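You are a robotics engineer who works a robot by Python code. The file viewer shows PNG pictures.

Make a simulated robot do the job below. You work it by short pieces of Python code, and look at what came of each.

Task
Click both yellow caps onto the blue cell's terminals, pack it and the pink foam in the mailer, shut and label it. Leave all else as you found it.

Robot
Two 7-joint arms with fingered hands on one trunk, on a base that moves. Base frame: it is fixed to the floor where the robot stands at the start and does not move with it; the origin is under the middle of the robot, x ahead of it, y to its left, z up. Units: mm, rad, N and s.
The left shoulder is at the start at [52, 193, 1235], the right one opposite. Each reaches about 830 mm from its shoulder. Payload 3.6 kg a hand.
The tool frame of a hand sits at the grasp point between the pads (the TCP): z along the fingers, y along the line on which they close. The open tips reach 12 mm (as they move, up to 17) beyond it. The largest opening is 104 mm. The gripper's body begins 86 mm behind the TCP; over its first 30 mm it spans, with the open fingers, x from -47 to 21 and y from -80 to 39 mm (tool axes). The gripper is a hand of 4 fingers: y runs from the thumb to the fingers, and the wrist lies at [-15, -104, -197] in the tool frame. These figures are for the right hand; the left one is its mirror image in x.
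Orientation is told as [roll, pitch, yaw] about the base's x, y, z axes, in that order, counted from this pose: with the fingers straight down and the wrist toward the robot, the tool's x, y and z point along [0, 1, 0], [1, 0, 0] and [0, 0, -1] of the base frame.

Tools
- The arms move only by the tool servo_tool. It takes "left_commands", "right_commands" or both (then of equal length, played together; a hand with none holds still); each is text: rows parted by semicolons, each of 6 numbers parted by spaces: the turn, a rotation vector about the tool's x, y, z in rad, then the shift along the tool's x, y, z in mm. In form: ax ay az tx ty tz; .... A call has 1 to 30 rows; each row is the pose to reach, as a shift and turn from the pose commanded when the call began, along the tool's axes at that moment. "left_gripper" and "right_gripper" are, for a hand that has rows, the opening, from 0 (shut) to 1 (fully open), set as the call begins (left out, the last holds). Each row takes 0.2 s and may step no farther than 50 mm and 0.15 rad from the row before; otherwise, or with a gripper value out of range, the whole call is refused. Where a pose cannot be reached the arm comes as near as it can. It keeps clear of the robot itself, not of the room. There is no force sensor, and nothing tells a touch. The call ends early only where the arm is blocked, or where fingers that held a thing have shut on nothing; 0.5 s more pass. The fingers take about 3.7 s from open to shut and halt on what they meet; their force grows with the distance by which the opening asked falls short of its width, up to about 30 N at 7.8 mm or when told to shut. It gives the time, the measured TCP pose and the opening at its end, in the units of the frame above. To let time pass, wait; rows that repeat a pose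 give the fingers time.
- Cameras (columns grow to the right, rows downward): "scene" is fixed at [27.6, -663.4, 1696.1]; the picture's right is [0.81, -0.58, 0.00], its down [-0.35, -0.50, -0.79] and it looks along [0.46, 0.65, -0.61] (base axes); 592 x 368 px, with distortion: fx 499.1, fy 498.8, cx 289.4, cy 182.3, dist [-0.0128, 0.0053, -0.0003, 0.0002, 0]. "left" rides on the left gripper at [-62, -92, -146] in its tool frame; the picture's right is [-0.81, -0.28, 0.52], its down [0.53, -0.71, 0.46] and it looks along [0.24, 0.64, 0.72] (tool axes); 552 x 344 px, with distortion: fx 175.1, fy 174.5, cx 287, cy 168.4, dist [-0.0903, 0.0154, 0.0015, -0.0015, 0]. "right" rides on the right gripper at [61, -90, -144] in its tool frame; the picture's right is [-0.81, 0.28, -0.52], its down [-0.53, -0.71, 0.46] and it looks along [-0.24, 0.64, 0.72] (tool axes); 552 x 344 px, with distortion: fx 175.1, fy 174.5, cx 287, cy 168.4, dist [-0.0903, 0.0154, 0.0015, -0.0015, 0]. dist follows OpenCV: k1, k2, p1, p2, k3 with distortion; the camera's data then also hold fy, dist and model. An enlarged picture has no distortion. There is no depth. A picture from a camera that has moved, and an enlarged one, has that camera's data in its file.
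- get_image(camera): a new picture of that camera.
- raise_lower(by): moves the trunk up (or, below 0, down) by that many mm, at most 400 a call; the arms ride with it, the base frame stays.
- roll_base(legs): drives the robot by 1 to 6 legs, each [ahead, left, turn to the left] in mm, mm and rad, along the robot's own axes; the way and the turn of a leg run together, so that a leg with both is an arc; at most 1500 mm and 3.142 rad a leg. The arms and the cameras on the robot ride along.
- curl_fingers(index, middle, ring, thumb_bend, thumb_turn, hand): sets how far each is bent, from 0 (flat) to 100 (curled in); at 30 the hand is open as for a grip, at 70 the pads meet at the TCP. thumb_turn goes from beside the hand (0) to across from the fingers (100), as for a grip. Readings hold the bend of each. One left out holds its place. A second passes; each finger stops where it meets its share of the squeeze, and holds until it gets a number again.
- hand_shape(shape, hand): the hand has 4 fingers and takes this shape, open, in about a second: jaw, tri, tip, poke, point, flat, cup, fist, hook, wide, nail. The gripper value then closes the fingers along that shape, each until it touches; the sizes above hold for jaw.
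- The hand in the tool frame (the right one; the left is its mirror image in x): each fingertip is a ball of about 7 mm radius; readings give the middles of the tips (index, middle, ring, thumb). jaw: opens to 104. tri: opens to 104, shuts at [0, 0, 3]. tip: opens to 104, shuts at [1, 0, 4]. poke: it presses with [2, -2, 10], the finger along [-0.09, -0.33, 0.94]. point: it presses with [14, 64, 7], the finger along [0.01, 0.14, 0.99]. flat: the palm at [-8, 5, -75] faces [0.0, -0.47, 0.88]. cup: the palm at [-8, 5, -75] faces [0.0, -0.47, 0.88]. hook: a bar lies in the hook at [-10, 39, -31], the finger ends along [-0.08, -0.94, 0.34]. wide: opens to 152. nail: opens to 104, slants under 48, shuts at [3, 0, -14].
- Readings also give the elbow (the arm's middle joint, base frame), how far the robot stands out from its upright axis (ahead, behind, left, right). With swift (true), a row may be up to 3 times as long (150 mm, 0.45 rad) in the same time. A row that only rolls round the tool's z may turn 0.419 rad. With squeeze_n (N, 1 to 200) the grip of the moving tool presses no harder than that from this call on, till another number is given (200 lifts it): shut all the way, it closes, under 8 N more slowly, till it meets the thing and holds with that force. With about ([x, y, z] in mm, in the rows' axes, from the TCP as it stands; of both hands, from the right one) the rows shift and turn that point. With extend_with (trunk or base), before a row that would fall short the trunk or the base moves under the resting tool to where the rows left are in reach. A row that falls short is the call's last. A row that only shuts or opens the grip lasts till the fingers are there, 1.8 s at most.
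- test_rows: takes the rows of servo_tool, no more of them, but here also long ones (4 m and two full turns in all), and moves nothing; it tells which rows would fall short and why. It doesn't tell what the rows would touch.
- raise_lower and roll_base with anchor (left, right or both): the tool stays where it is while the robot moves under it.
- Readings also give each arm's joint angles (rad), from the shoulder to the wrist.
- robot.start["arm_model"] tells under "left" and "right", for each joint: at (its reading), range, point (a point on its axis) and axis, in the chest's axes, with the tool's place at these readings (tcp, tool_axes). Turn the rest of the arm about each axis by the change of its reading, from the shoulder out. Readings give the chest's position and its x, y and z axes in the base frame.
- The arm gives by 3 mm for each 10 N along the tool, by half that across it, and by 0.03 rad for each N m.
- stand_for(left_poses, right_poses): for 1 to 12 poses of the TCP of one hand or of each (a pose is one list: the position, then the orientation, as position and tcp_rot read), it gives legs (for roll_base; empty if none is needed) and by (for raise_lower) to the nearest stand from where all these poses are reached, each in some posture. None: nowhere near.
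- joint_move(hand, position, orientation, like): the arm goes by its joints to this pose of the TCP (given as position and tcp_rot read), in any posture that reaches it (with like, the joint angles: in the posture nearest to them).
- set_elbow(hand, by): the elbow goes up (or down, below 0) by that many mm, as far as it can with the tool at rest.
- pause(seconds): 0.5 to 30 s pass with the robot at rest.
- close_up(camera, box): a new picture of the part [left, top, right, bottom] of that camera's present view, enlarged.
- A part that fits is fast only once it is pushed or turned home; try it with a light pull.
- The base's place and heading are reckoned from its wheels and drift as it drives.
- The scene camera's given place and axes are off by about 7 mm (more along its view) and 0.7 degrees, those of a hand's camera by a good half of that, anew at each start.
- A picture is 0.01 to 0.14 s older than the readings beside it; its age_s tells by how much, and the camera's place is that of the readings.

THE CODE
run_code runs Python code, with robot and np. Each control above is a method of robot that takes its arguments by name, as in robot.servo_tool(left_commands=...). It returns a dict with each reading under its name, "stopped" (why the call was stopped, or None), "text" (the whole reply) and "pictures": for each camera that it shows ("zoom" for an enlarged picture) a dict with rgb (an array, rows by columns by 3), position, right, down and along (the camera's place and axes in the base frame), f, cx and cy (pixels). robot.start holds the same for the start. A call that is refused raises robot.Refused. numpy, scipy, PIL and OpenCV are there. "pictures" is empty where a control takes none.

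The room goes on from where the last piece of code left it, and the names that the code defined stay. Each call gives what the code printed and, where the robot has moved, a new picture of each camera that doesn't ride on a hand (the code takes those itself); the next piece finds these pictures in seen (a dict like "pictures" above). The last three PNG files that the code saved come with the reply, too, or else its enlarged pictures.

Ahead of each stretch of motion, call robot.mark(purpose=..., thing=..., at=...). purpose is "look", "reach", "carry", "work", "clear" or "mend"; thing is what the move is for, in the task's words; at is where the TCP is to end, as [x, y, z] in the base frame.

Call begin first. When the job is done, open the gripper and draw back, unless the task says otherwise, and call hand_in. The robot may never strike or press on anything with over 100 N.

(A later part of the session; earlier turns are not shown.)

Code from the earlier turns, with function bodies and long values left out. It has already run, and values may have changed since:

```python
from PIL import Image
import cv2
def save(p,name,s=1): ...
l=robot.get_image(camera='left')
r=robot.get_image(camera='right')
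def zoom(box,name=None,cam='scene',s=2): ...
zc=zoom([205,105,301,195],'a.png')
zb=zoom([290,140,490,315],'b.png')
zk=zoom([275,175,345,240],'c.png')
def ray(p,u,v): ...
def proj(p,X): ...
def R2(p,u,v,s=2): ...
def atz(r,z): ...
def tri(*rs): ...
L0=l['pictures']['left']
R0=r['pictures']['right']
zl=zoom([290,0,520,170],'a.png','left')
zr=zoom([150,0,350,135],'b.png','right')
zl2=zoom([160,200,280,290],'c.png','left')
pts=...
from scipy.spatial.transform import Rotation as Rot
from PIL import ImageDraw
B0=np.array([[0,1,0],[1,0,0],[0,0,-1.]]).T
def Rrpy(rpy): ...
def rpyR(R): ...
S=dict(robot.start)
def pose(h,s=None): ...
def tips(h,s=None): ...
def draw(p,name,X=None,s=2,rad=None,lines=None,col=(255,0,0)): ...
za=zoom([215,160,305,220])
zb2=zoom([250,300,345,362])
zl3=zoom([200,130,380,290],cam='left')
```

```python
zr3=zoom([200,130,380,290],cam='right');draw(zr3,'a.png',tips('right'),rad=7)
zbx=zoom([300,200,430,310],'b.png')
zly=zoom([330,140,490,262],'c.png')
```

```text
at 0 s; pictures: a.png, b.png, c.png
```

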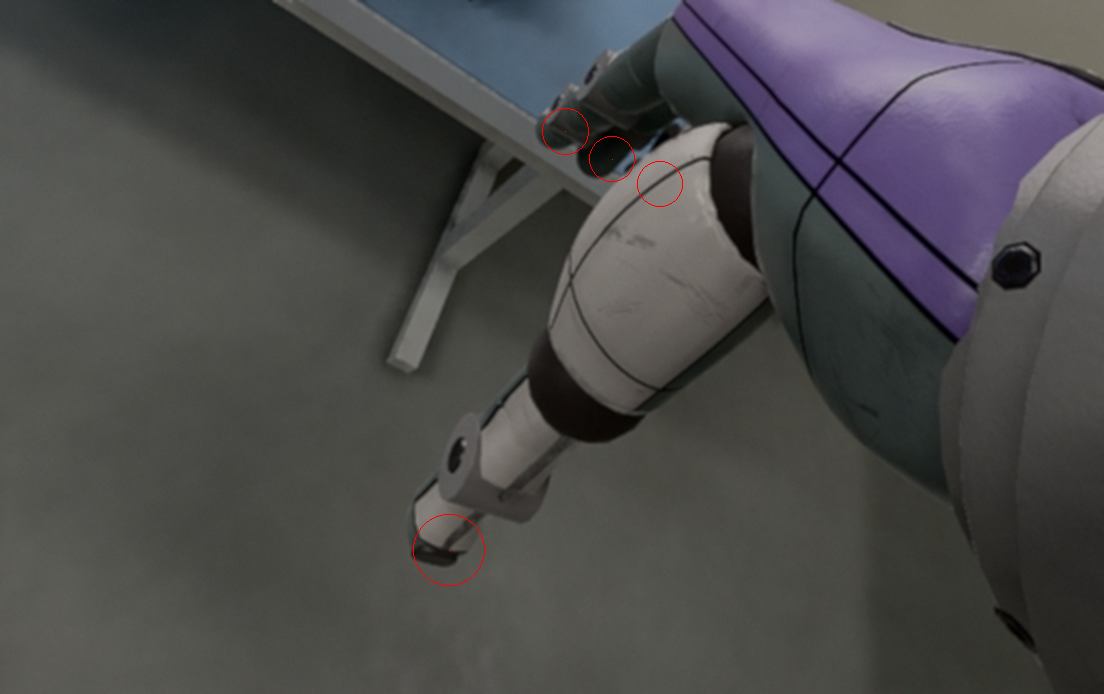

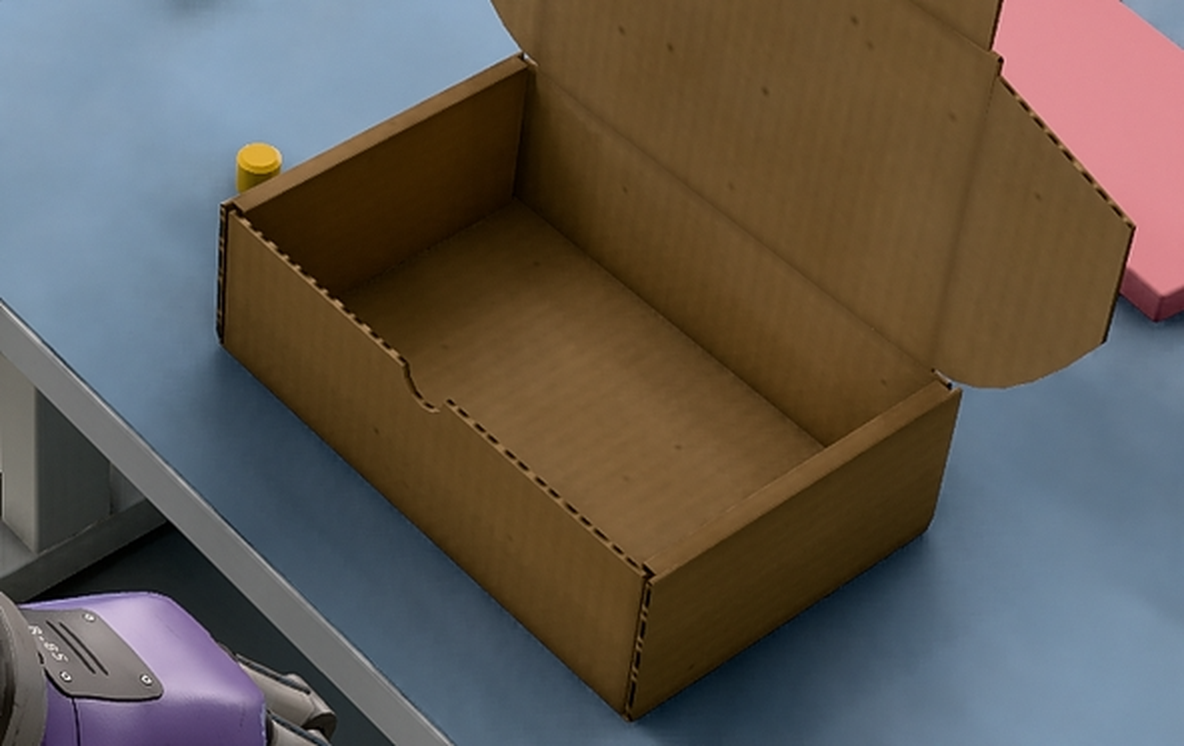

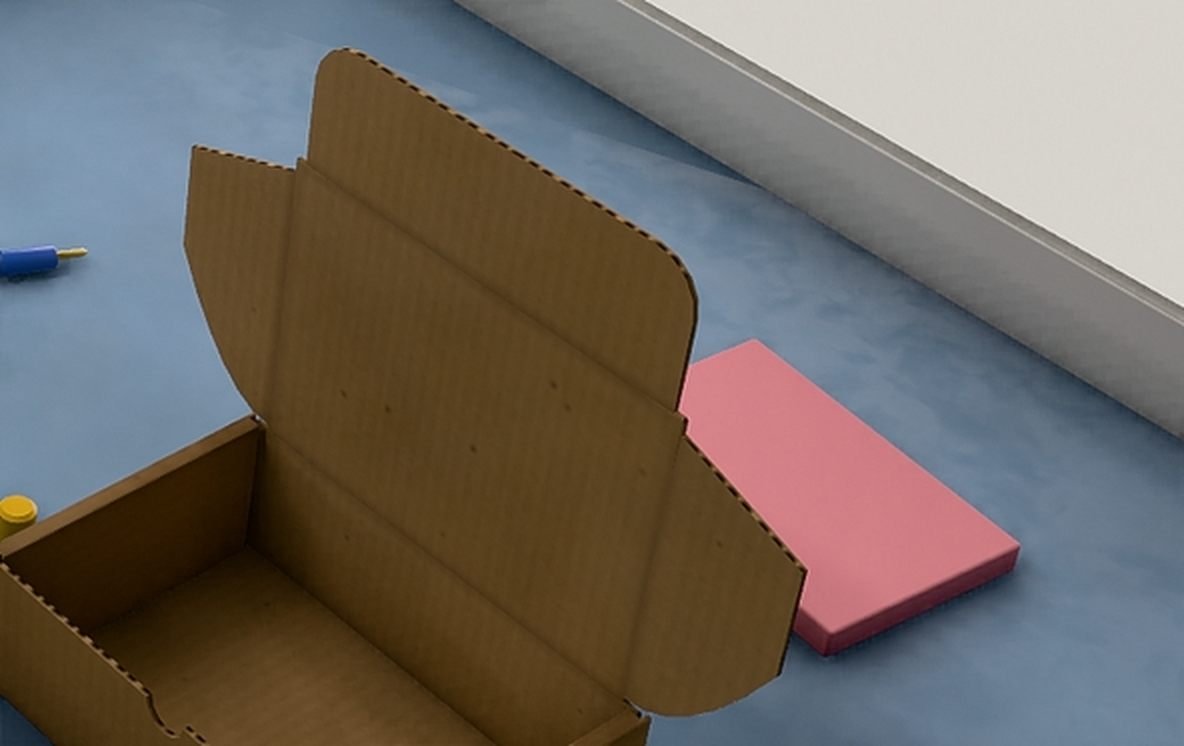

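```python
from scipy.optimize import least_squares
# camera frame from base (non zoom) axes: zoom has the same axes
CAL={c:np.zeros(6) for c in ['scene','left','right']}
def camname(p):
    if 'cam' in p: return p['cam']
    return 'scene' if abs(p['position'][2]-1696.1)<1 else None
for p in (zl,zl2,zl3,L0): p['cam']='left'
for p in (zr,zr3,R0): p['cam']='right'
def fix(p,cal=None):
    c=(cal or CAL)[camname(p)]
    A=np.stack([p['right'],p['down'],p['along']],1)
    U,_,V=np.linalg.svd(A);A=U@V
    A2=A@Rot.from_rotvec(c[3:]).as_matrix()
    q=dict(p);q['position']=np.array(p['position'])+A@c[:3];q['right'],q['down'],q['along']=A2.T
    return q
def zoom(box,name=None,cam='scene',s=2):
    z=robot.close_up(camera=cam,box=[int(b) for b in box])['pictures']['zoom'];z['cam']=cam
    if name: save(z,name,s)
    return z
print(zl['along'],L0['along'])
OBS={
'FLbot':[(zbx,220,344),(zl,346,633),(zr,307,415)],
'FLtop':[(zbx,220,205),(zl,313,538),(zr,318,279)],
'FRtop':[(zbx,655,583),(zl,968,108),(zr,731,584)],
'FRbot':[(zbx,630,721),(zr,670,666)],
'BRtop':[(zbx,962,390),(zl,577,79),(zr,789,470)],
'BLtop':[(zbx,519,54),(zl,169,395),(zr,479,215)],
'capA':[(zk,660,549),(zl,171,604),(zr,275,267)],
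'capB':[(zk,556,209),(zr,142,90)],
'd1':[(zly,344,394),(zl,222,244),(zr,587,194)],
'd2':[(zly,388,409),(zl,262,189),(zr,632,212)],
'd3':[(zly,473,449),(zl,350,81),(zr,710,253)],
'd4':[(zly,554,384),(zr,815,190)],
'd5':[(zly,567,407),(zr,821,214)],
'd6':[(zly,641,471),(zr,871,279)],
'd7':[(zbx,376,430),(zl,536,476)],
'd8':[(zbx,678,447),(zl,486,354)],
'blue tip':[(zk,793,71),(zr,226,71)],
'lidR':[(zly,685,418),(zr,931,231)],
'lidL':[(zly,299,159),(zl,45,72)],
'dustR':[(zly,805,570),(zr,976,362)],
'cellFR':[(za,172,287),(zl2,509,432)],
'cellFL':[(za,108,244),(zl2,455,477)],
}
tl=tips('left');tr=tips('right')
KN=[(za,811,437,tl[0]),(za,764,401,tl[1]),(za,722,346,tl[2]),(za,308,636,tl[3]),
(zb2,782,195,tr[0]),(zb2,846,268,tr[1]),(zb2,917,322,tr[2]),(zb2,186,600,tr[3]),
(zl3,487,147,tl[0]),(zl3,446,176,tl[1]),(zl3,397,197,tl[2]),(zl3,598,570,tl[3]),
(zr3,559,129,tr[0]),(zr3,600,154,tr[1]),(zr3,440,526,tr[3])]
PLANES={'top':['FLtop','FRtop','BRtop','BLtop'],'tab':['FLbot','FRbot','cellFR','cellFL'],'cap':['capA','capB']}
def BA(OBS,KN,PLANES,verbose=True):
    names=list(OBS);cams=['scene','left','right']
    X0=[tri(*[R2(fix(p),u,v) for p,u,v in OBS[k]])[0] for k in names]
    # cache camera-frame directions
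    def cd(p,u,v):
        q=dict(p);q['right'],q['down'],q['along']=np.eye(3);return R2(q,u,v)[1]
    ob=[(i,p,cd(p,u,v)) for i,k in enumerate(names) for p,u,v in OBS[k]]
    kn=[(p,cd(p,u,v),X) for p,u,v,X in KN]
    def res(x,det=False):
        cal={c:x[6*i:6*i+6]*[1,1,1,1e-3,1e-3,1e-3] for i,c in enumerate(cams)}
        X=x[18:].reshape(-1,3);r=[];cache={};dd=[]
        def e(p,d,P):
            if id(p) not in cache:
                q=fix(p,cal);cache[id(p)]=(q['position'],np.stack([q['right'],q['down'],q['along']]))
            o,A=cache[id(p)];c=A@(P-o);n=np.linalg.norm(c)
            return c-d*n,n
        for i,p,d in ob:
            v,n=e(p,d,X[i]);sg=0.5 if camname(p)=='scene' else 0.4+n*0.0012
            r+=list(v/sg);dd.append((names[i],camname(p),round(float(np.linalg.norm(v)),1)))
        for p,d,P in kn:
            v,n=e(p,d,P);r+=list(v/1.2);dd.append(('tip',camname(p),round(float(np.linalg.norm(v)),1)))
        for k,l in PLANES.items():
            z=np.array([X[names.index(a)][2] for a in l]);r+=list((z-z.mean())/0.7)
        r+=list(x[:6]/[5,5,8,9,9,9])+list(x[6:12]/[3,3,4,6,6,6])+list(x[12:18]/[3,3,4,6,6,6])
        return (dd,cal,X) if det else np.array(r)
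    x0=np.concatenate([np.concatenate([CAL[c]*[1,1,1,1e3,1e3,1e3] for c in cams]),np.ravel(X0)])
    s=least_squares(res,x0,loss='soft_l1',f_scale=2)
    dd,cal,X=res(s.x,True)
    C=np.linalg.inv(s.jac.T@s.jac);sd=np.sqrt(np.diag(C))
    if verbose:
        print([d for d in dd if d[2]>1.2]);print(s.x[:18].reshape(3,6));print(sd[:18].reshape(3,6))
        for i,k in enumerate(names):print(k,X[i].round(1),sd[18+3*i:21+3*i].round(1))
    CAL.update(cal)
    return dict(zip(names,X))
P=BA(OBS,KN,PLANES)
```

```text
[ 0.646  0.243 -0.724] [ 0.646  0.243 -0.724]
[('FLtop', 'left', 1.8), ('FRbot', 'right', 1.4), ('BRtop', 'right', 1.5), ('tip', 'scene', 1.3), ('tip', 'scene', 1.4), ('tip', 'left', 1.4), ('tip', 'right', 1.3), ('tip', 'right', 1.3)]
[[ 2.436 -0.935 10.76   6.292  5.539  0.227]
 [ 5.34  -4.493 -3.005  1.224 -0.313 -1.659]
 [ 1.222  0.796 -9.498  0.34   3.902 -2.158]]
[[2.815 3.306 3.25  2.555 2.248 2.904]
 [0.992 1.037 1.386 3.519 3.465 2.528]
 [1.022 1.169 1.698 3.617 3.218 2.137]]
FLbot [626.6  64.5 760.2] [1.3 1.1 1.7]
FLtop [625.1  65.5 832.3] [1.2 1.  1.4]
FRtop [ 629.5 -162.8  831.9] [1.3 0.9 1.5]
FRbot [ 629.2 -162.1  760.9] [1.5 1.  1.8]
BRtop [ 778.9 -160.8  831.4] [1.8 1.  1.6]
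BLtop [774.7  66.9 831.7] [1.7 1.1 1.5]
capA [695.3 128.8 774.5] [1.6 1.3 1.9]
capB [755.  247.7 774.4] [2.  2.  2.1]
d1 [774.3  14.5 879.5] [1.7 1.  1.5]
d2 [774.8 -10.  887.7] [1.7 1.  1.5]
d3 [774.8 -56.6 898.8] [1.7 1.  1.5]
d4 [775.9 -89.  953.5] [2.1 1.2 1.7]
d5 [775.4 -97.3 947.9] [2.1 1.2 1.7]
d6 [ 775.6 -135.7  942.6] [2.1 1.1 1.7]
d7 [626.9 -26.1 789.1] [1.3 1.  1.6]
d8 [730.4 -79.7 762.5] [1.7 1.1 1.9]
blue tip [852.5 269.7 762.7] [3.6 3.6 3.7]
lidR [ 778.  -147.8  975.5] [2.1 1.1 1.7]
lidL [774.2  55.  975.9] [1.7 1.1 1.4]
dustR [ 779.4 -209.2  946.3] [2.1 1.1 1.8]
cellFR [594.5 445.5 760.6] [1.5 2.5 1.9]
cellFL [590.4 470.  760.5] [1.5 2.6 1.9]
at 0 s; pictures: none, as the robot has not moved
```

```python
ZT=760.3
def G(p,u,v,z,s=2): return atz(R2(fix(p),u,v,s),z)
def above(p,u,v,xy,s=2):
    o,d=R2(fix(p),u,v,s);t=((np.array(xy[:2])-o[:2])@d[:2])/(d[:2]@d[:2]);return o+d*t
def onplane(p,u,v,P0,n,s=2):
    o,d=R2(fix(p),u,v,s);n=np.array(n,float);return o+d*((np.array(P0)-o)@n)/(d@n)
f1=G(zly,828,657,ZT);print('foam bottom',f1,G(zly,1015,569,ZT));ft=above(zly,831,634,f1);print(ft)
for uv in [(831,634),(1020,546),(756,339),(690,365)]:print(G(zly,*uv,ft[2]))
print('lid outline')
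n=np.array([1,0.018,0]);P0=P['d2']
for uv in [(193,146),(185,245),(210,345),(240,403),(258,416),(296,170),(299,159),(308,162),(315,80),(345,48),(650,237),(696,300),(677,411),(686,436),(805,570),(780,675),(700,715),(650,712),(625,700),(480,285),(440,560)]:
    print(uv,onplane(zly,*uv,P0,n))
print('cap', np.linalg.norm(G(zk,521,214,772)-G(zk,592,214,772)),G(zk,556,281,ZT))
print('table edge',G(zb,0,333,ZT),G(zb,420,742,ZT),G(zc,170,543,ZT))
print('disp',G(zc,686,360,ZT),above(zc,683,208,G(zc,686,360,ZT)))
zc2=zoom([210,112,275,160],'a.png')
zc3=zoom([230,130,270,160],'b.png')
zw=zoom([215,0,345,140],'c.png')
```

```text
foam bottom [ 930.499 -139.395  760.3  ] [1042.424 -151.363  760.3  ]
[ 929.853 -138.282  773.533]
[ 929.853 -138.282  773.533]
[1042.304 -150.412  773.533]
[1061.136   16.968  773.533]
[1020.06    21.956  773.533]
lid outline
(193, 146) [772.529 115.696 948.529]
(185, 245) [772.534 115.4   896.185]
(210, 345) [772.908  94.658 853.837]
(240, 403) [773.295  73.13  835.158]
(258, 416) [773.502  61.648 835.488]
(296, 170) [773.614  55.428 970.533]
(299, 159) [773.631  54.459 976.569]
(308, 162) [773.723  49.386 977.965]
(315, 80) [ 773.7     50.631 1017.147]
(345, 48) [ 773.948   36.868 1039.528]
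(650, 237) [ 776.737 -118.107 1040.51 ]
(696, 300) [ 777.172 -142.231 1027.081]
(677, 411) [ 777.208 -144.263  977.096]
(686, 436) [ 777.315 -150.212  969.219]
(805, 570) [ 778.388 -209.799  947.349]
(780, 675) [ 778.404 -210.718  895.697]
(700, 715) [ 777.898 -182.601  851.85 ]
(650, 712) [ 777.511 -161.09   835.832]
(625, 700) [ 777.293 -148.986  832.56 ]
(480, 285) [775.448 -46.48  974.496]
(440, 560) [775.486 -48.602 832.383]
cap 18.31061839271548 [748.002 237.777 760.3  ]
table edge [569.417 263.287 760.3  ] [ 574.927 -149.981  760.3  ] [565.758 548.2   760.3  ]
disp [797.463 539.668 760.3  ] [798.113 539.254 832.495]
at 0 s; pictures: a.png, b.png, c.png
```

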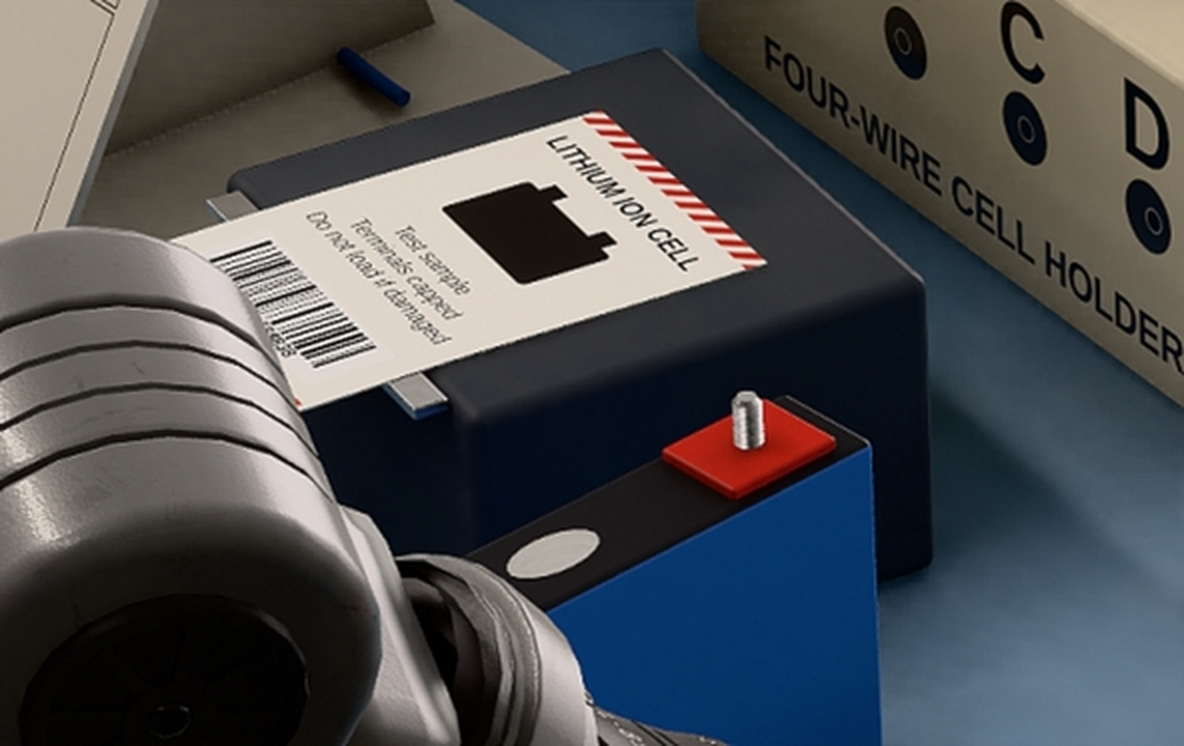

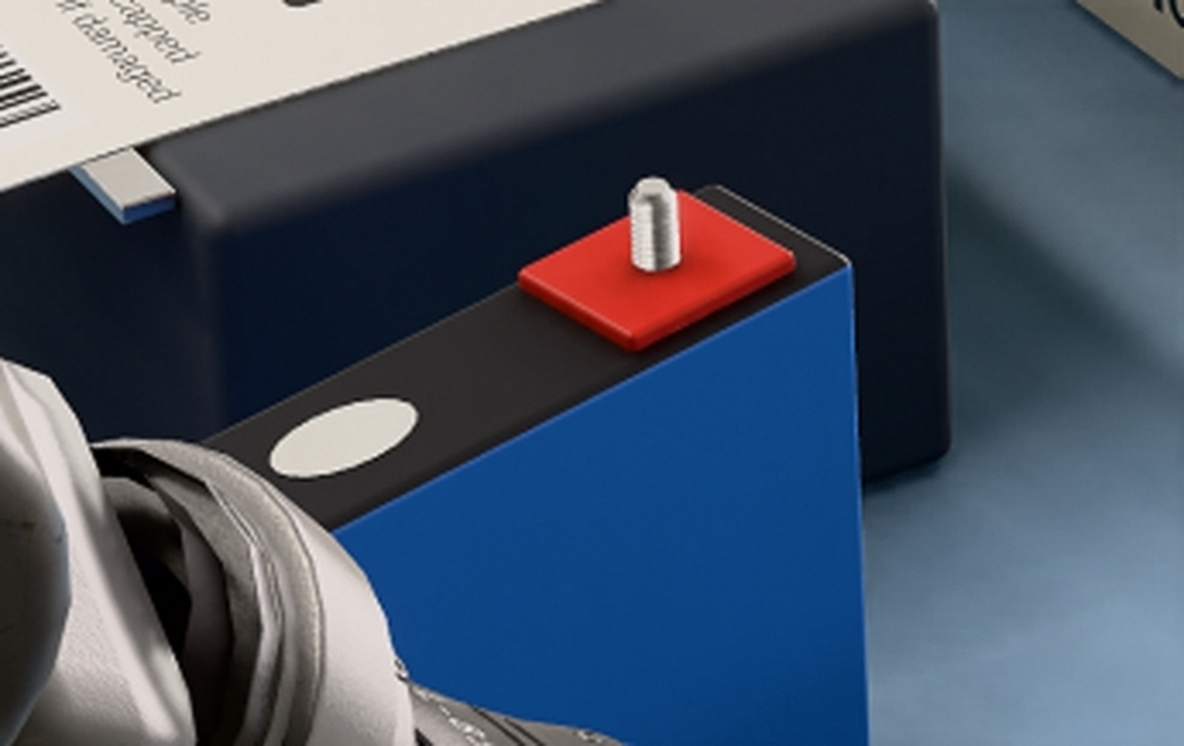

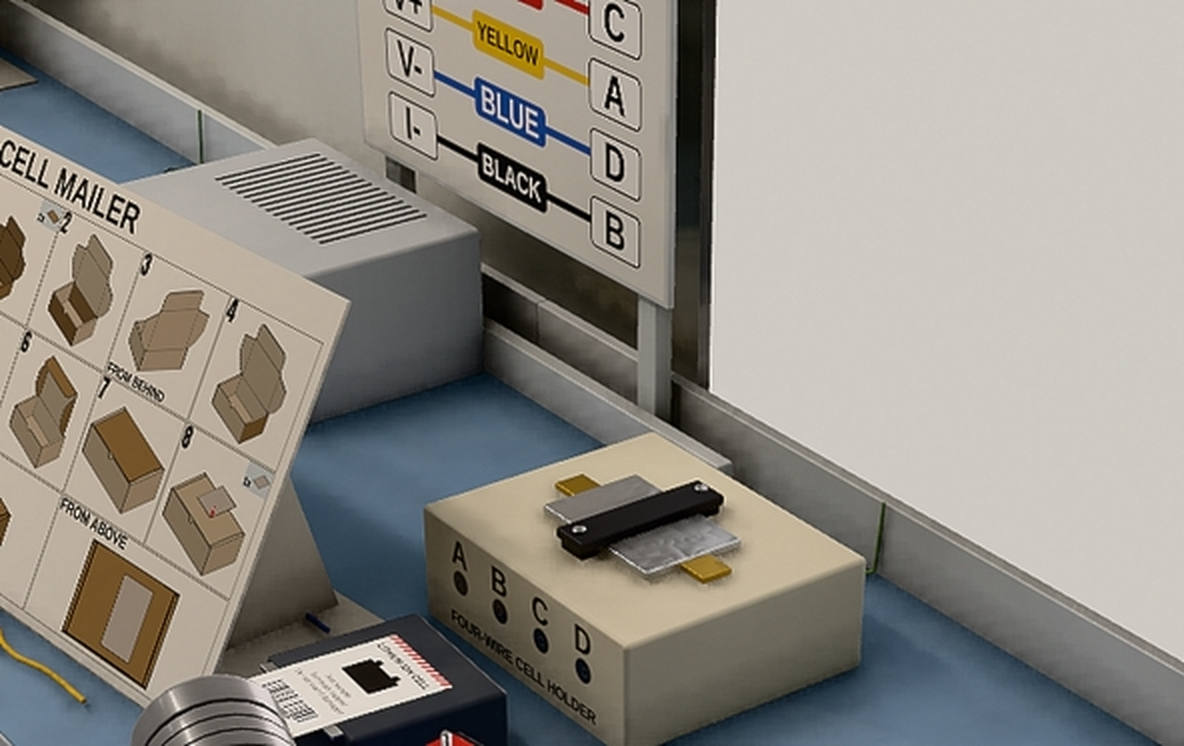

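```python
a=G(zl2,509,432,ZT);b=G(zl2,484,190,ZT);u=(b-a)/np.linalg.norm(b-a);print(a,b,u)
n=np.array([-u[1],u[0],0])
t1=onplane(zc3,851,264,P['cellFR'],n);t2=onplane(zc3,335,529,P['cellFR'],n);print(t1,t2,np.linalg.norm((t1-P['cellFR'])[:2]))
for z in (845,851,857):
    a=G(zc3,851,264,z);b=G(zc3,335,529,z);c=G(zc3,715,185,z);u=(a-b)/np.linalg.norm(a-b)
    print(z,a,u,np.linalg.norm(a-c),'off',np.cross(u,a-P['cellFR'])[2],'len',u@(a-P['cellFR']),'stud',G(zc3,656,258,z+3),'vent',G(zc3,344,437,z))
print('label')
for uv in [(596,110),(767,263),(303,409),(170,240),(385,386),(435,372),(447,402),(415,411),(207,201),(662,46),(925,280),(470,422),(230,175)]: print(uv,G(zc2,*uv,833))
```

```text
[594.492 445.538 760.3  ] [681.248 460.284 760.3  ] [0.986 0.168 0.   ]
[739.703 470.135 848.652] [655.012 455.741 849.049] 147.28447570702832
845 [742.762 475.028 845.   ] [0.987 0.162 0.   ] 26.165992895143315 off 5.139310035945009 len 151.09359277743832 stud [720.964 486.515 848.   ] vent [669.636 478.114 845.   ]
851 [737.737 466.99  851.   ] [0.987 0.162 0.   ] 25.980262104649345 off -1.977774770956973 len 144.83195167256432 stud [716.077 478.367 854.   ] vent [665.13  470.054 851.   ]
857 [732.713 458.951 857.   ] [0.987 0.162 0.   ] 25.79453131415534 off -9.094859577858573 len 138.57031056769017 stud [711.19  470.218 860.   ] vent [660.624 461.994 857.   ]
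label
(596, 110) [778.772 640.787 833.   ]
(767, 263) [774.415 564.274 833.   ]
(303, 409) [664.853 570.878 833.   ]
(170, 240) [675.596 646.457 833.   ]
(385, 386) [683.203 568.787 833.   ]
(435, 372) [694.469 567.495 833.   ]
(447, 402) [690.493 555.912 833.   ]
(415, 411) [683.316 556.742 833.   ]
(207, 201) [690.051 656.152 833.   ]
(662, 46) [805.59  656.456 833.   ]
(925, 280) [797.969 538.911 833.   ]
(470, 422) [690.387 546.464 833.   ]
(230, 175) [699.519 662.91  833.   ]
at 0 s; pictures: none, as the robot has not moved
```

```python
for uv in [(160,595),(265,635),(205,268),(510,436)]: print(G(R0,*uv,20))
print(G(L0,935,345,20),G(L0,385,620,20))
AM=robot.start['arm_model']
def fk(h,q):
    m=AM[h];R=np.eye(3);t=np.zeros(3);pts=[];axs=[]
    for i in range(7):
        a=np.array(m['axis'][i]);a=a/np.linalg.norm(a);p=np.array(m['point'][i])
        pts.append(R@p+t);axs.append(R@a)
        Ri=cv2.Rodrigues(a*(q[i]-m['at'][i]))[0]
        t=R@(p-Ri@p)+t;R=R@Ri
    return R@np.array(m['tcp'])+t,R@np.array(m['tool_axes']).T,np.array(pts),np.array(axs)
C0p=np.array(robot.start['chest position']);C0R=np.array(robot.start['chest axes']).T
def chest(st=None):
    if st is None: return np.array(S['chest position']),np.array(S['chest axes']).T
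    x,y,th,dz=st;Rz=Rot.from_euler('z',th).as_matrix()
    return Rz@C0p+[x,y,dz],Rz@C0R
def ik(h,p,R,st=None,q0=None,qn=None,it=80):
    cp,cR=chest(st);pc=cR.T@(np.array(p)-cp);Rc=cR.T@R
    m=AM[h];lo,hi=np.array(m['range']).T
    q=np.array(q0 if q0 is not None else m['at'],float)
    qn=np.array([0.6,0.35,-0.2,1.6,0,-0.8,0]) if qn is None else np.array(qn)
    W=np.array([.1,1,.6,.05,.1,.1,.1])
    for k in range(it):
        t,Rt,pts,ax=fk(h,q)
        e=np.r_[(pc-t)/300,cv2.Rodrigues(Rc@Rt.T)[0].ravel()]
        J=np.r_[np.cross(ax,t-pts).T/300,ax.T]
        Ji=J.T@np.linalg.inv(J@J.T+1e-3*np.eye(6))
        dq=Ji@e
        if k<it-15: dq+=(np.eye(7)-Ji@J)@(W*(qn-q))*0.3
        n=np.abs(dq).max()
        if n>0.3:dq*=0.3/n
        q=np.clip(q+dq,lo+0.02,hi-0.02)
    t,Rt,pts,ax=fk(h,q)
    err=np.linalg.norm(pc-t)+200*np.linalg.norm(cv2.Rodrigues(Rc@Rt.T)[0])
    return q,err,pts@cR.T+cp
p,R=pose('left');print(ik('left',p,R)[:2])
def Rz(a): return Rot.from_euler('z',a,degrees=True).as_matrix()
def Ry(a): return Rot.from_euler('y',a,degrees=True).as_matrix()
def Rx(a): return Rot.from_euler('x',a,degrees=True).as_matrix()
def Ryz(y,z):
    y=np.array(y,float);z=np.array(z,float);z/=np.linalg.norm(z);y-=z*(y@z);y/=np.linalg.norm(y);return np.stack([np.cross(y,z),y,z],1)
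HS=Ryz([0,1,0],[1,0,0]);PU=Ryz([0,0,-1],[1,0,0])
def show(h,lst,st):
    q=None
    for nm,p,R in lst:
        q,e,pts=ik(h,p,R,st,q);print(h[0],nm,q.round(2),'err',round(e,1),'elb',pts[3].round(),'wr',pts[5].round())
for st in [(200,100,0,0),(150,100,0,0)]:
    print(st)
    show('left',[('capB',[755,248,774],Rz(-20)@B0),('stud far',[718,481,870],Rz(-20)@B0),('capA',[695,129,774],Rz(-20)@B0),('stud near',[615,464,870],Rz(-20)@B0),
     ('cell',[645,469,815],Rz(9.3)@Ry(20)@HS),('mid',[680,350,900],Rz(-20)@Rx(-45)@Ry(20)@HS),('hand',[660,220,900],Rz(-50)@Rx(-90)@Ry(20)@HS)],st)
    show('right',[('hand',[660,200,900],Rz(40)@B0),('box',[700,-48,780],B0)],st)
```

```text
[86.765 88.939 20.   ]
[  80.81  -112.049   20.   ]
[685.329 551.369  20.   ]
[ 703.578 -413.116   20.   ]
[ 695.985 -396.984   20.   ] [ 677.958 1573.252   20.   ]
(array([ 0.742,  0.293, -0.239,  1.812,  0.207, -1.466,  0.293]), np.float64(2.360884497795176e-13))
(200, 100, 0, 0)
l capB [ 0.72  0.26 -0.31  1.45  0.4  -1.07 -0.1 ] err 0.0 elb [380. 364. 959.] wr [662. 298. 971.]
l stud far [ 0.66  0.58  0.17  1.53  0.84 -1.34 -0.5 ] err 0.0 elb [351. 468. 996.] wr [ 625.  531. 1067.]
l capA [ 0.61  0.11 -0.49  1.64  0.11 -1.15  0.17] err 0.0 elb [348. 314. 938.] wr [602. 179. 971.]
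l stud near [ 0.27  0.56  0.38  1.94  0.89 -1.39 -0.42] err 0.0 elb [251. 468. 976.] wr [ 522.  514. 1067.]
l cell [ 0.43 -0.38  0.88  1.8   0.01 -0.05  0.9 ] err 161.9 elb [287. 197. 939.] wr [472. 416. 900.]
l mid [ 0.14  0.24  0.17  2.15  0.34 -1.03  2.07] err 0.0 elb [210. 371. 935.] wr [ 489.  381. 1012.]
l hand [ 0.42  0.37  0.04  1.82  1.22 -1.44  2.05] err 0.0 elb [295. 406. 947.] wr [ 578.  400. 1004.]
r hand [ 0.84 -0.03 -0.71  1.78  0.24 -1.49  0.12] err 0.0 elb [410. -64. 966.] wr [ 590.  121. 1097.]
r box [ 0.52  0.23 -0.32  1.74  0.05 -1.2   0.37] err 0.0 elb [ 324. -156.  937.] wr [596. -63. 977.]
(150, 100, 0, 0)
l capB [ 0.89  0.21 -0.32  1.18  0.43 -0.99 -0.17] err 0.0 elb [377. 348. 982.] wr [662. 298. 971.]
l stud far [ 0.86  0.56  0.07  1.29  0.81 -1.29 -0.56] err 0.0 elb [ 349.  459. 1015.] wr [ 625.  531. 1067.]
l capA [ 0.75  0.08 -0.48  1.42  0.16 -1.08  0.13] err 0.0 elb [341. 303. 955.] wr [602. 179. 971.]
l stud near [ 0.45  0.57  0.26  1.78  0.85 -1.37 -0.43] err 0.0 elb [250. 468. 980.] wr [ 522.  514. 1067.]
l cell [ 0.61 -0.38  0.98  1.67  0.18 -0.03  0.62] err 167.2 elb [288. 198. 949.] wr [467. 421. 899.]
l mid [ 0.31  0.24  0.12  2.    0.32 -1.04  2.07] err 0.0 elb [210. 371. 932.] wr [ 489.  381. 1012.]
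l hand [ 0.59  0.35 -0.01  1.63  1.2  -1.45  2.01] err 0.0 elb [293. 398. 955.] wr [ 578.  400. 1004.]
r hand [ 0.95 -0.06 -0.66  1.58  0.3  -1.41  0.06] err 0.0 elb [390. -57. 987.] wr [ 590.  121. 1097.]
r box [ 0.68  0.2  -0.33  1.54  0.08 -1.15  0.35] err 0.0 elb [ 320. -147.  950.] wr [596. -63. 977.]
at 0 s; pictures: none, as the robot has not moved
```

```python
from scipy.spatial.transform import Slerp
def showpath(h,lst,st,q=None,n=8):
    pp,RR=None,None
    for nm,p,R in lst:
        p=np.array(p,float);worst=0;m6=9
        if pp is not None:
            sl=Slerp([0,1],Rot.from_matrix([RR,R]))
            for s in np.linspace(0,1,n+1)[1:-1]:
                q,e,pts=ik(h,pp+(p-pp)*s,sl(s).as_matrix(),st,q,it=35,qn=np.r_[0.6,0.35,-0.2,1.6,q[4:]]);worst=max(worst,e);m6=min(m6,abs(q[5]))
        q,e,pts=ik(h,p,R,st,q,qn=None if q is None else np.r_[0.6,0.35,-0.2,1.6,q[4:]]);print(h[0],nm,q.round(2),'err',round(e,1),round(worst,1),'m6',round(m6,2),'elb',pts[3].round(),'wr',pts[5].round())
        pp,RR=p,R
    return q
for st in [(140,40,0,0),(140,40,0,-80),(140,0,0,0)]:
  for pit in (20,30):
    print(st,pit)
    showpath('left',[('stud far',[718,481,900],Rz(-20)@B0),('stud near',[615,464,900],Rz(-20)@B0),('pre',[560,455,850],Rz(9.3)@Ry(pit)@HS),
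     ('cell',[640,468,810],Rz(9.3)@Ry(pit)@HS),('hand',[660,220,900],Rz(-50)@Rx(-90)@Ry(pit)@HS)],st)
print(robot.stand_for(left_poses=[[755,248,774,0,0,-0.35],[718,481,900,0,0,-0.35],[615,464,870,0,0,-0.35]],right_poses=[[700,-48,780,0,0,0]])['text'])
print(robot.stand_for(right_poses=[[992,-90,772,0,0,-0.11]])['text'])
```

```text
(140, 40, 0, 0) 20
l stud far [ 1.    0.62  0.1   1.09  0.86 -1.33 -0.71] err 0.0 0 m6 9 elb [ 363.  417. 1049.] wr [ 625.  531. 1097.]
l stud near [ 0.57  0.62  0.36  1.62  0.91 -1.47 -0.57] err 0.0 0.0 m6 1.35 elb [266. 423. 998.] wr [ 522.  514. 1097.]
l pre [-0.03  0.36  0.01  1.9  -0.96 -0.95  2.83] err 0.0 0.0 m6 0.38 elb [105. 342. 955.] wr [389. 321. 903.]
l cell [ 0.28  0.4  -0.13  1.52 -0.98 -0.92  2.96] err 0.0 0.0 m6 0.93 elb [192. 352. 946.] wr [469. 334. 863.]
l hand [ 0.64  0.48  0.    1.49  1.34 -1.45  1.91] err 0.0 0.0 m6 0.91 elb [291. 376. 975.] wr [ 578.  400. 1004.]
(140, 40, 0, 0) 30
l stud far [ 1.    0.62  0.1   1.09  0.86 -1.33 -0.71] err 0.0 0 m6 9 elb [ 363.  417. 1049.] wr [ 625.  531. 1097.]
l stud near [ 0.57  0.62  0.36  1.62  0.91 -1.47 -0.57] err 0.0 0.0 m6 1.35 elb [266. 423. 998.] wr [ 522.  514. 1097.]
l pre [ 0.    0.39  0.02  1.99 -0.71 -1.08  2.54] err 0.0 0.0 m6 0.62 elb [114. 352. 957.] wr [401. 323. 936.]
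l cell [ 0.29  0.42 -0.1   1.61 -0.73 -1.    2.64] err 0.0 0.0 m6 1.02 elb [197. 356. 948.] wr [481. 336. 896.]
l hand [ 0.76  0.47 -0.03  1.31  1.37 -1.59  1.74] err 0.0 0.0 m6 1.04 elb [324. 373. 989.] wr [ 611.  412. 1004.]
(140, 40, 0, -80) 20
l stud far [ 1.11  0.64  0.14  1.19  0.81 -1.53 -0.63] err 0.0 0 m6 9 elb [379. 422. 991.] wr [ 625.  531. 1097.]
l stud near [ 0.72  0.62  0.42  1.71  0.88 -1.72 -0.51] err 0.0 0.0 m6 1.55 elb [301. 424. 933.] wr [ 522.  514. 1097.]
l pre [-0.04  0.38  0.09  2.17 -0.75 -1.07  2.56] err 0.0 0.0 m6 0.66 elb [102. 352. 880.] wr [389. 321. 903.]
l cell [ 0.23  0.44 -0.04  1.82 -0.78 -1.03  2.67] err 0.0 0.0 m6 1.04 elb [181. 363. 871.] wr [469. 334. 863.]
l hand [ 0.7   0.49  0.07  1.66  1.34 -1.6   2.11] err 0.0 0.0 m6 1.08 elb [307. 381. 905.] wr [ 578.  400. 1004.]
(140, 40, 0, -80) 30
l stud far [ 1.11  0.64  0.14  1.19  0.81 -1.53 -0.63] err 0.0 0 m6 9 elb [379. 422. 991.] wr [ 625.  531. 1097.]
l stud near [ 0.72  0.62  0.42  1.71  0.88 -1.72 -0.51] err 0.0 0.0 m6 1.55 elb [301. 424. 933.] wr [ 522.  514. 1097.]
l pre [ 0.02  0.4   0.12  2.23 -0.56 -1.24  2.3 ] err 0.0 0.0 m6 0.9 elb [119. 357. 877.] wr [401. 323. 936.]
l cell [ 0.28  0.44 -0.01  1.88 -0.58 -1.16  2.4 ] err 0.0 0.0 m6 1.17 elb [194. 365. 872.] wr [481. 336. 896.]
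l hand [ 0.82  0.49  0.03  1.49  1.39 -1.72  1.94] err 0.0 0.0 m6 1.25 elb [336. 380. 919.] wr [ 611.  412. 1004.]
(140, 0, 0, 0) 20
l stud far [ 1.1   0.67  0.1   0.89  0.89 -1.31 -0.85] err 0.0 0 m6 9 elb [ 374.  388. 1072.] wr [ 625.  531. 1097.]
l stud near [ 0.6   0.68  0.39  1.49  0.96 -1.46 -0.67] err 0.0 0.0 m6 1.32 elb [ 272.  397. 1012.] wr [ 522.  514. 1097.]
l pre [-0.03  0.37  0.12  1.85 -0.89 -0.83  2.8 ] err 0.0 0.0 m6 0.35 elb [105. 308. 958.] wr [389. 321. 903.]
l cell [ 0.28  0.45 -0.07  1.47 -0.95 -0.83  2.97] err 0.0 0.0 m6 0.84 elb [193. 326. 952.] wr [469. 334. 863.]
l hand [ 0.65  0.52  0.05  1.4   1.39 -1.49  1.83] err 0.0 0.0 m6 0.83 elb [294. 349. 984.] wr [ 578.  400. 1004.]
(140, 0, 0, 0) 30
l stud far [ 1.1   0.67  0.1   0.89  0.89 -1.31 -0.85] err 0.0 0 m6 9 elb [ 374.  388. 1072.] wr [ 625.  531. 1097.]
l stud near [ 0.6   0.68  0.39  1.49  0.96 -1.46 -0.67] err 0.0 0.0 m6 1.32 elb [ 272.  397. 1012.] wr [ 522.  514. 1097.]
l pre [-0.01  0.42  0.13  1.94 -0.63 -0.98  2.51] err 0.0 0.0 m6 0.59 elb [113. 322. 961.] wr [401. 323. 936.]
l cell [ 0.29  0.46 -0.03  1.56 -0.68 -0.92  2.63] err 0.0 0.0 m6 0.93 elb [197. 330. 954.] wr [481. 336. 896.]
l hand [ 0.79  0.52  0.    1.21  1.4  -1.64  1.65] err 0.0 0.0 m6 0.96 elb [ 329.  347. 1000.] wr [ 611.  412. 1004.]
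legs: [[150.0, 75.0, 0.0]]
by: -100.0
legs: [[375.0, 0.0, 0.0]]
by: -100.0
at 0 s; pictures: scene
```

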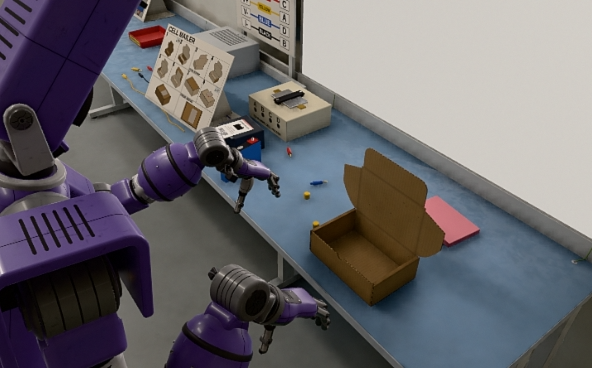

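```python
CMD={}
def upd(r):
    for k,v in r.items():
        if k not in('pictures',): S[k]=v
    return r
def sync(h=None):
    for k in ([h] if h else ['left','right']): CMD[k]=pose(k)
def rep(h):
    p,R=pose(h);c=CMD[h]
    print(h,'pos',p,'rpy',np.degrees(S[h+'_tcp_rot']).round(1),'dev',(p-c[0]).round(1),np.degrees(Rot.from_matrix(R@c[1].T).as_rotvec()).round(1),'gap',S[h+'_finger_gap'],'q',S[h+'_joint angles'],'stop',S['stopped'],'t',S['clock'])
    print('   tips',S[h+'_fingertips'],'bend',S[h+'_bend'],'elb',S[h+'_elbow'])
robot.mark(purpose='reach',thing='yellow cap',at=[689,244,886])
r=upd(robot.roll_base(legs=[[145,60,0]]));print(r['text']);sync()
def pic(cam,name=None,s=2):
    p=robot.get_image(camera=cam)['pictures'][cam];p['cam']=cam
    if name: save(p,name,s)
    return p
L1=pic('left','a.png');R1=pic('right','b.png')
```

```text
clock: 1.8
left_position: [689.6, 247.4, 885.7]
left_tcp_rot: [0.001, -0.001, 0.001]
left_finger_gap: 103.8
left_shape: jaw
left_bend: [30.0, 30.0, 30.0, 30.0, 97.0]
left_fingertips: [[-6.0, 58.0, 2.5], [11.5, 58.8, 4.2], [28.0, 60.3, -0.3], [-0.2, -59.2, 2.8]]
left_joint angles: [0.754, 0.321, -0.267, 1.812, 0.227, -1.463, 0.326]
left_elbow: [331.7, 345.7, 967.2]
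right_position: [512.9, -138.9, 911.7]
right_tcp_rot: [-0.001, 0.0, 0.001]
right_finger_gap: 103.5
right_shape: jaw
right_bend: [30.0, 30.0, 30.0, 30.0, 97.0]
right_fingertips: [[6.6, 57.8, 3.3], [-11.3, 59.8, 4.1], [-27.8, 59.0, 0.5], [0.2, -59.1, 1.8]]
right_joint angles: [0.251, 0.304, -0.031, 2.494, 0.195, -1.693, 0.26]
right_elbow: [189.6, -222.0, 934.0]
trunk travel left (down, up): [-463.0, 73.0]
robot x, y, heading: [141.1, 58.9, -0.001]
stands out: [621.0, 260.0, 351.0, 346.0]
chest position: [177.7, 62.1, 1243.7]
chest axes: [[0.9302, 0.0007, -0.3672], [-0.0009, 1.0, -0.0003], [0.3672, 0.0006, 0.9302]]
at 2 s; pictures: scene, a.png, b.png
```

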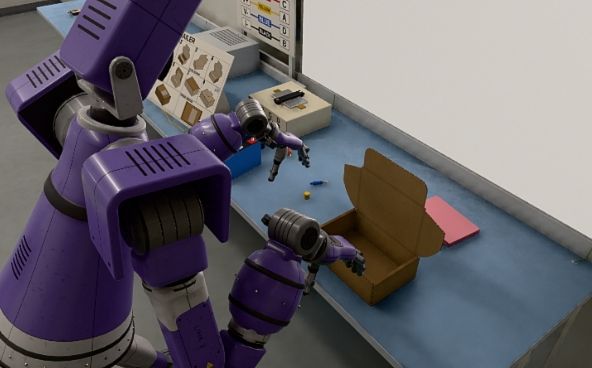

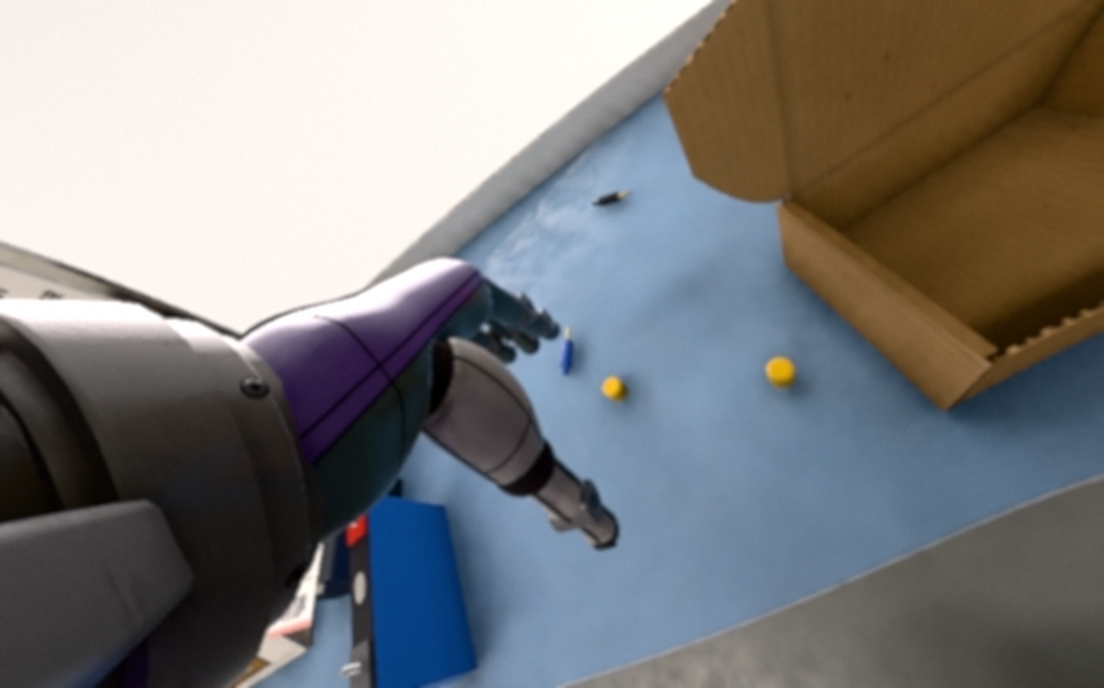

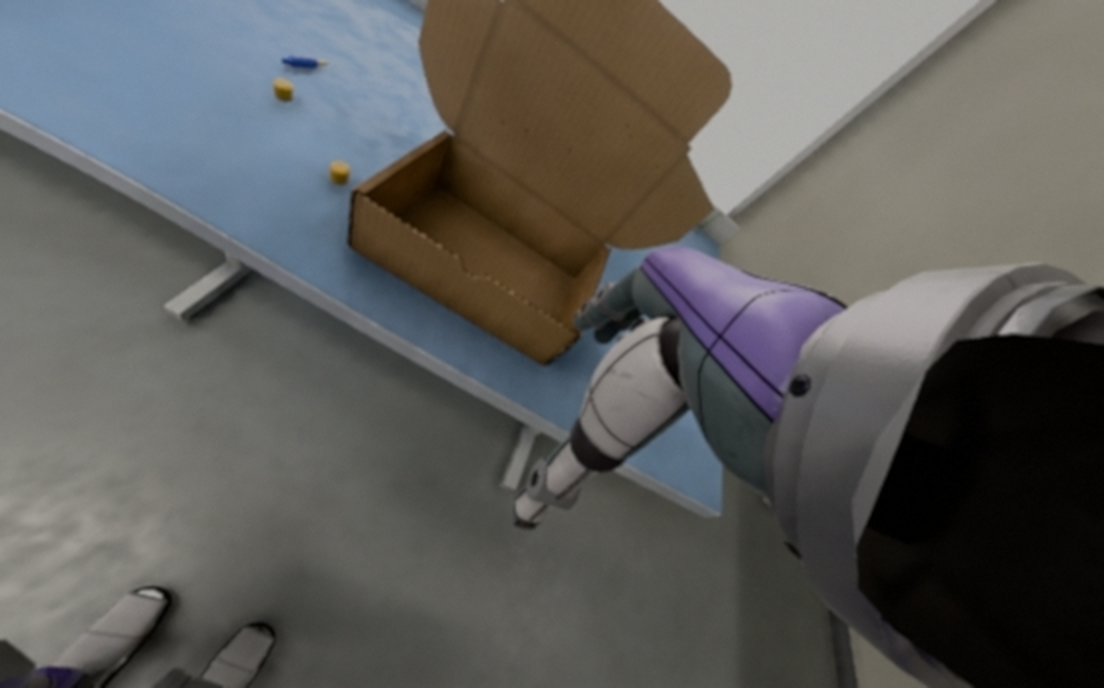

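```python
print(L1['position'],L0['position'],R1['position'],R0['position'])
l1a=zoom([265,145,405,215],'a.png','left')
l1b=zoom([140,240,260,344],'b.png','left')
l1c=zoom([320,0,552,215],'c.png','left')
S1=dict(S)
```

```text
[ 596.6  183.9 1031.4] [ 452.3  122.5 1031.2] [ 423.6  -77.  1056.6] [ 278.7 -139.6 1058. ]
at 2 s; pictures: a.png, b.png, c.png
```

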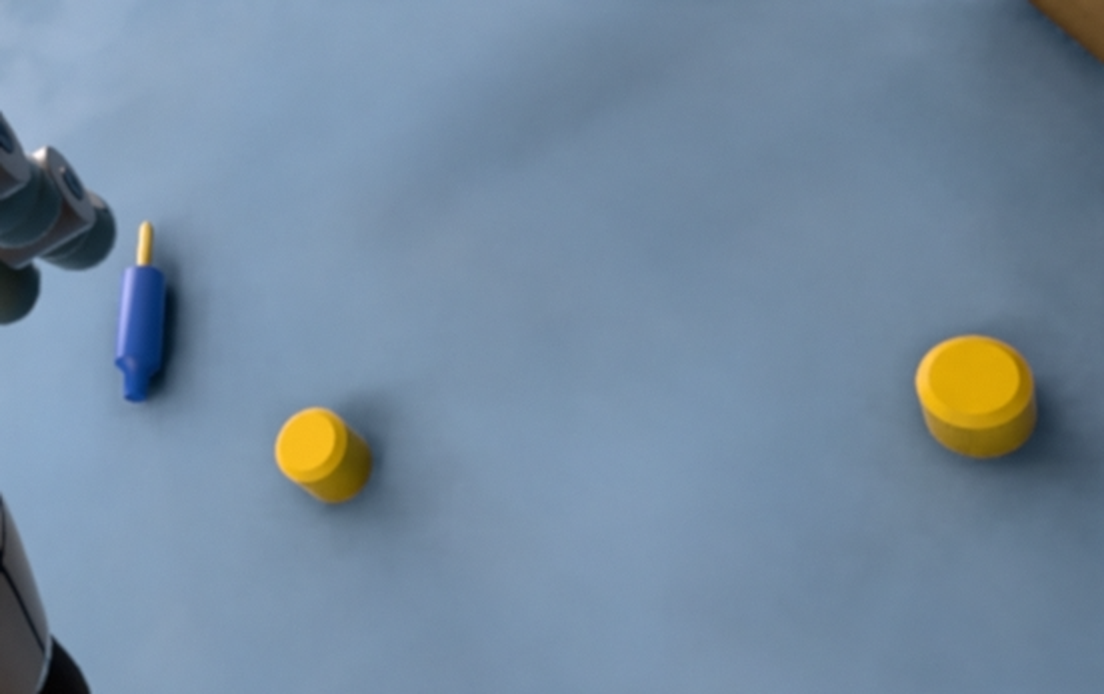

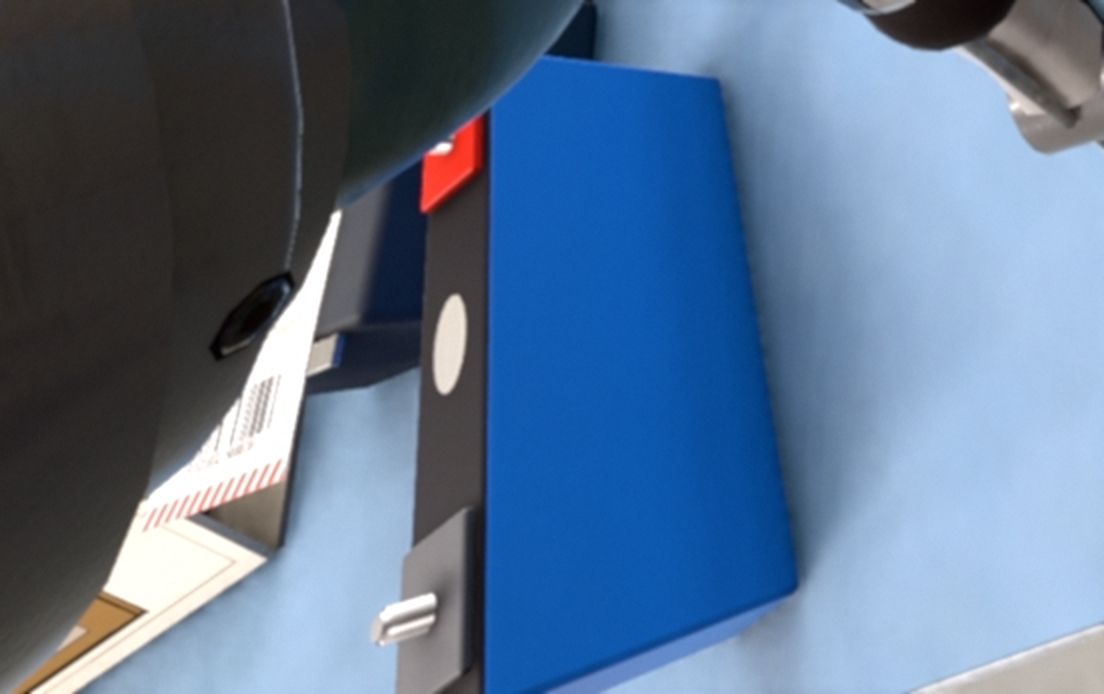

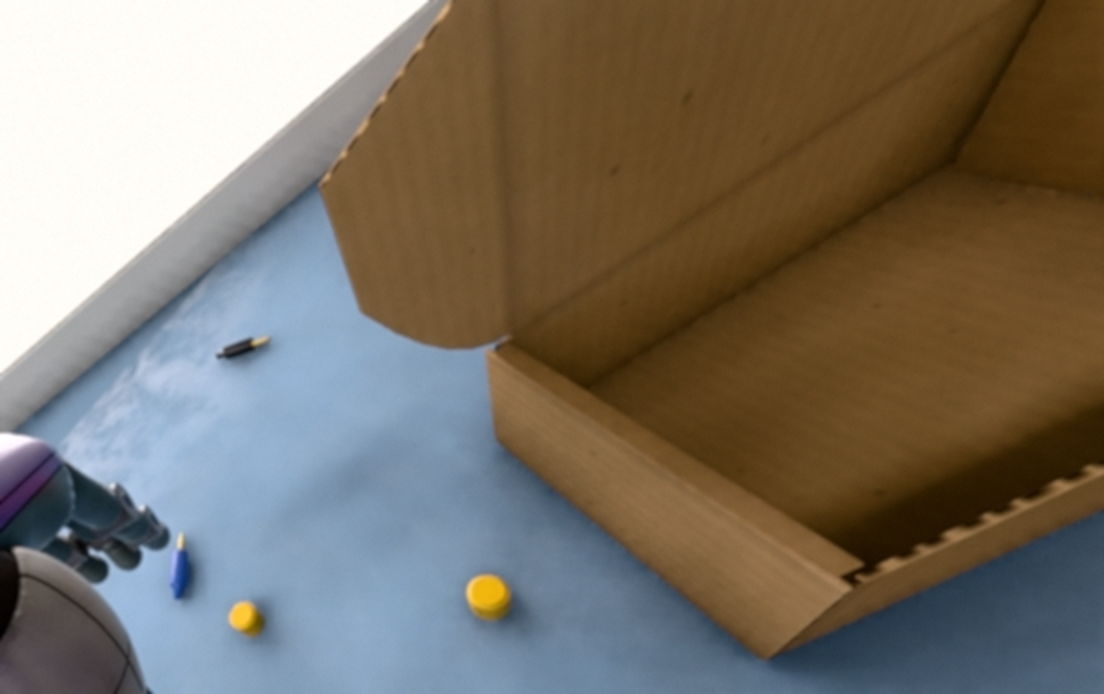

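```python
s1a=zoom([245,130,335,190]);draw(fix(s1a),'a.png',tips('left'),rad=7)
r1a=zoom([130,0,370,190],'b.png','right')
s1b=zoom([290,245,380,305]);draw(fix(s1b),'c.png',tips('right'),rad=7)
```

```text
at 2 s; pictures: a.png, b.png, c.png
```

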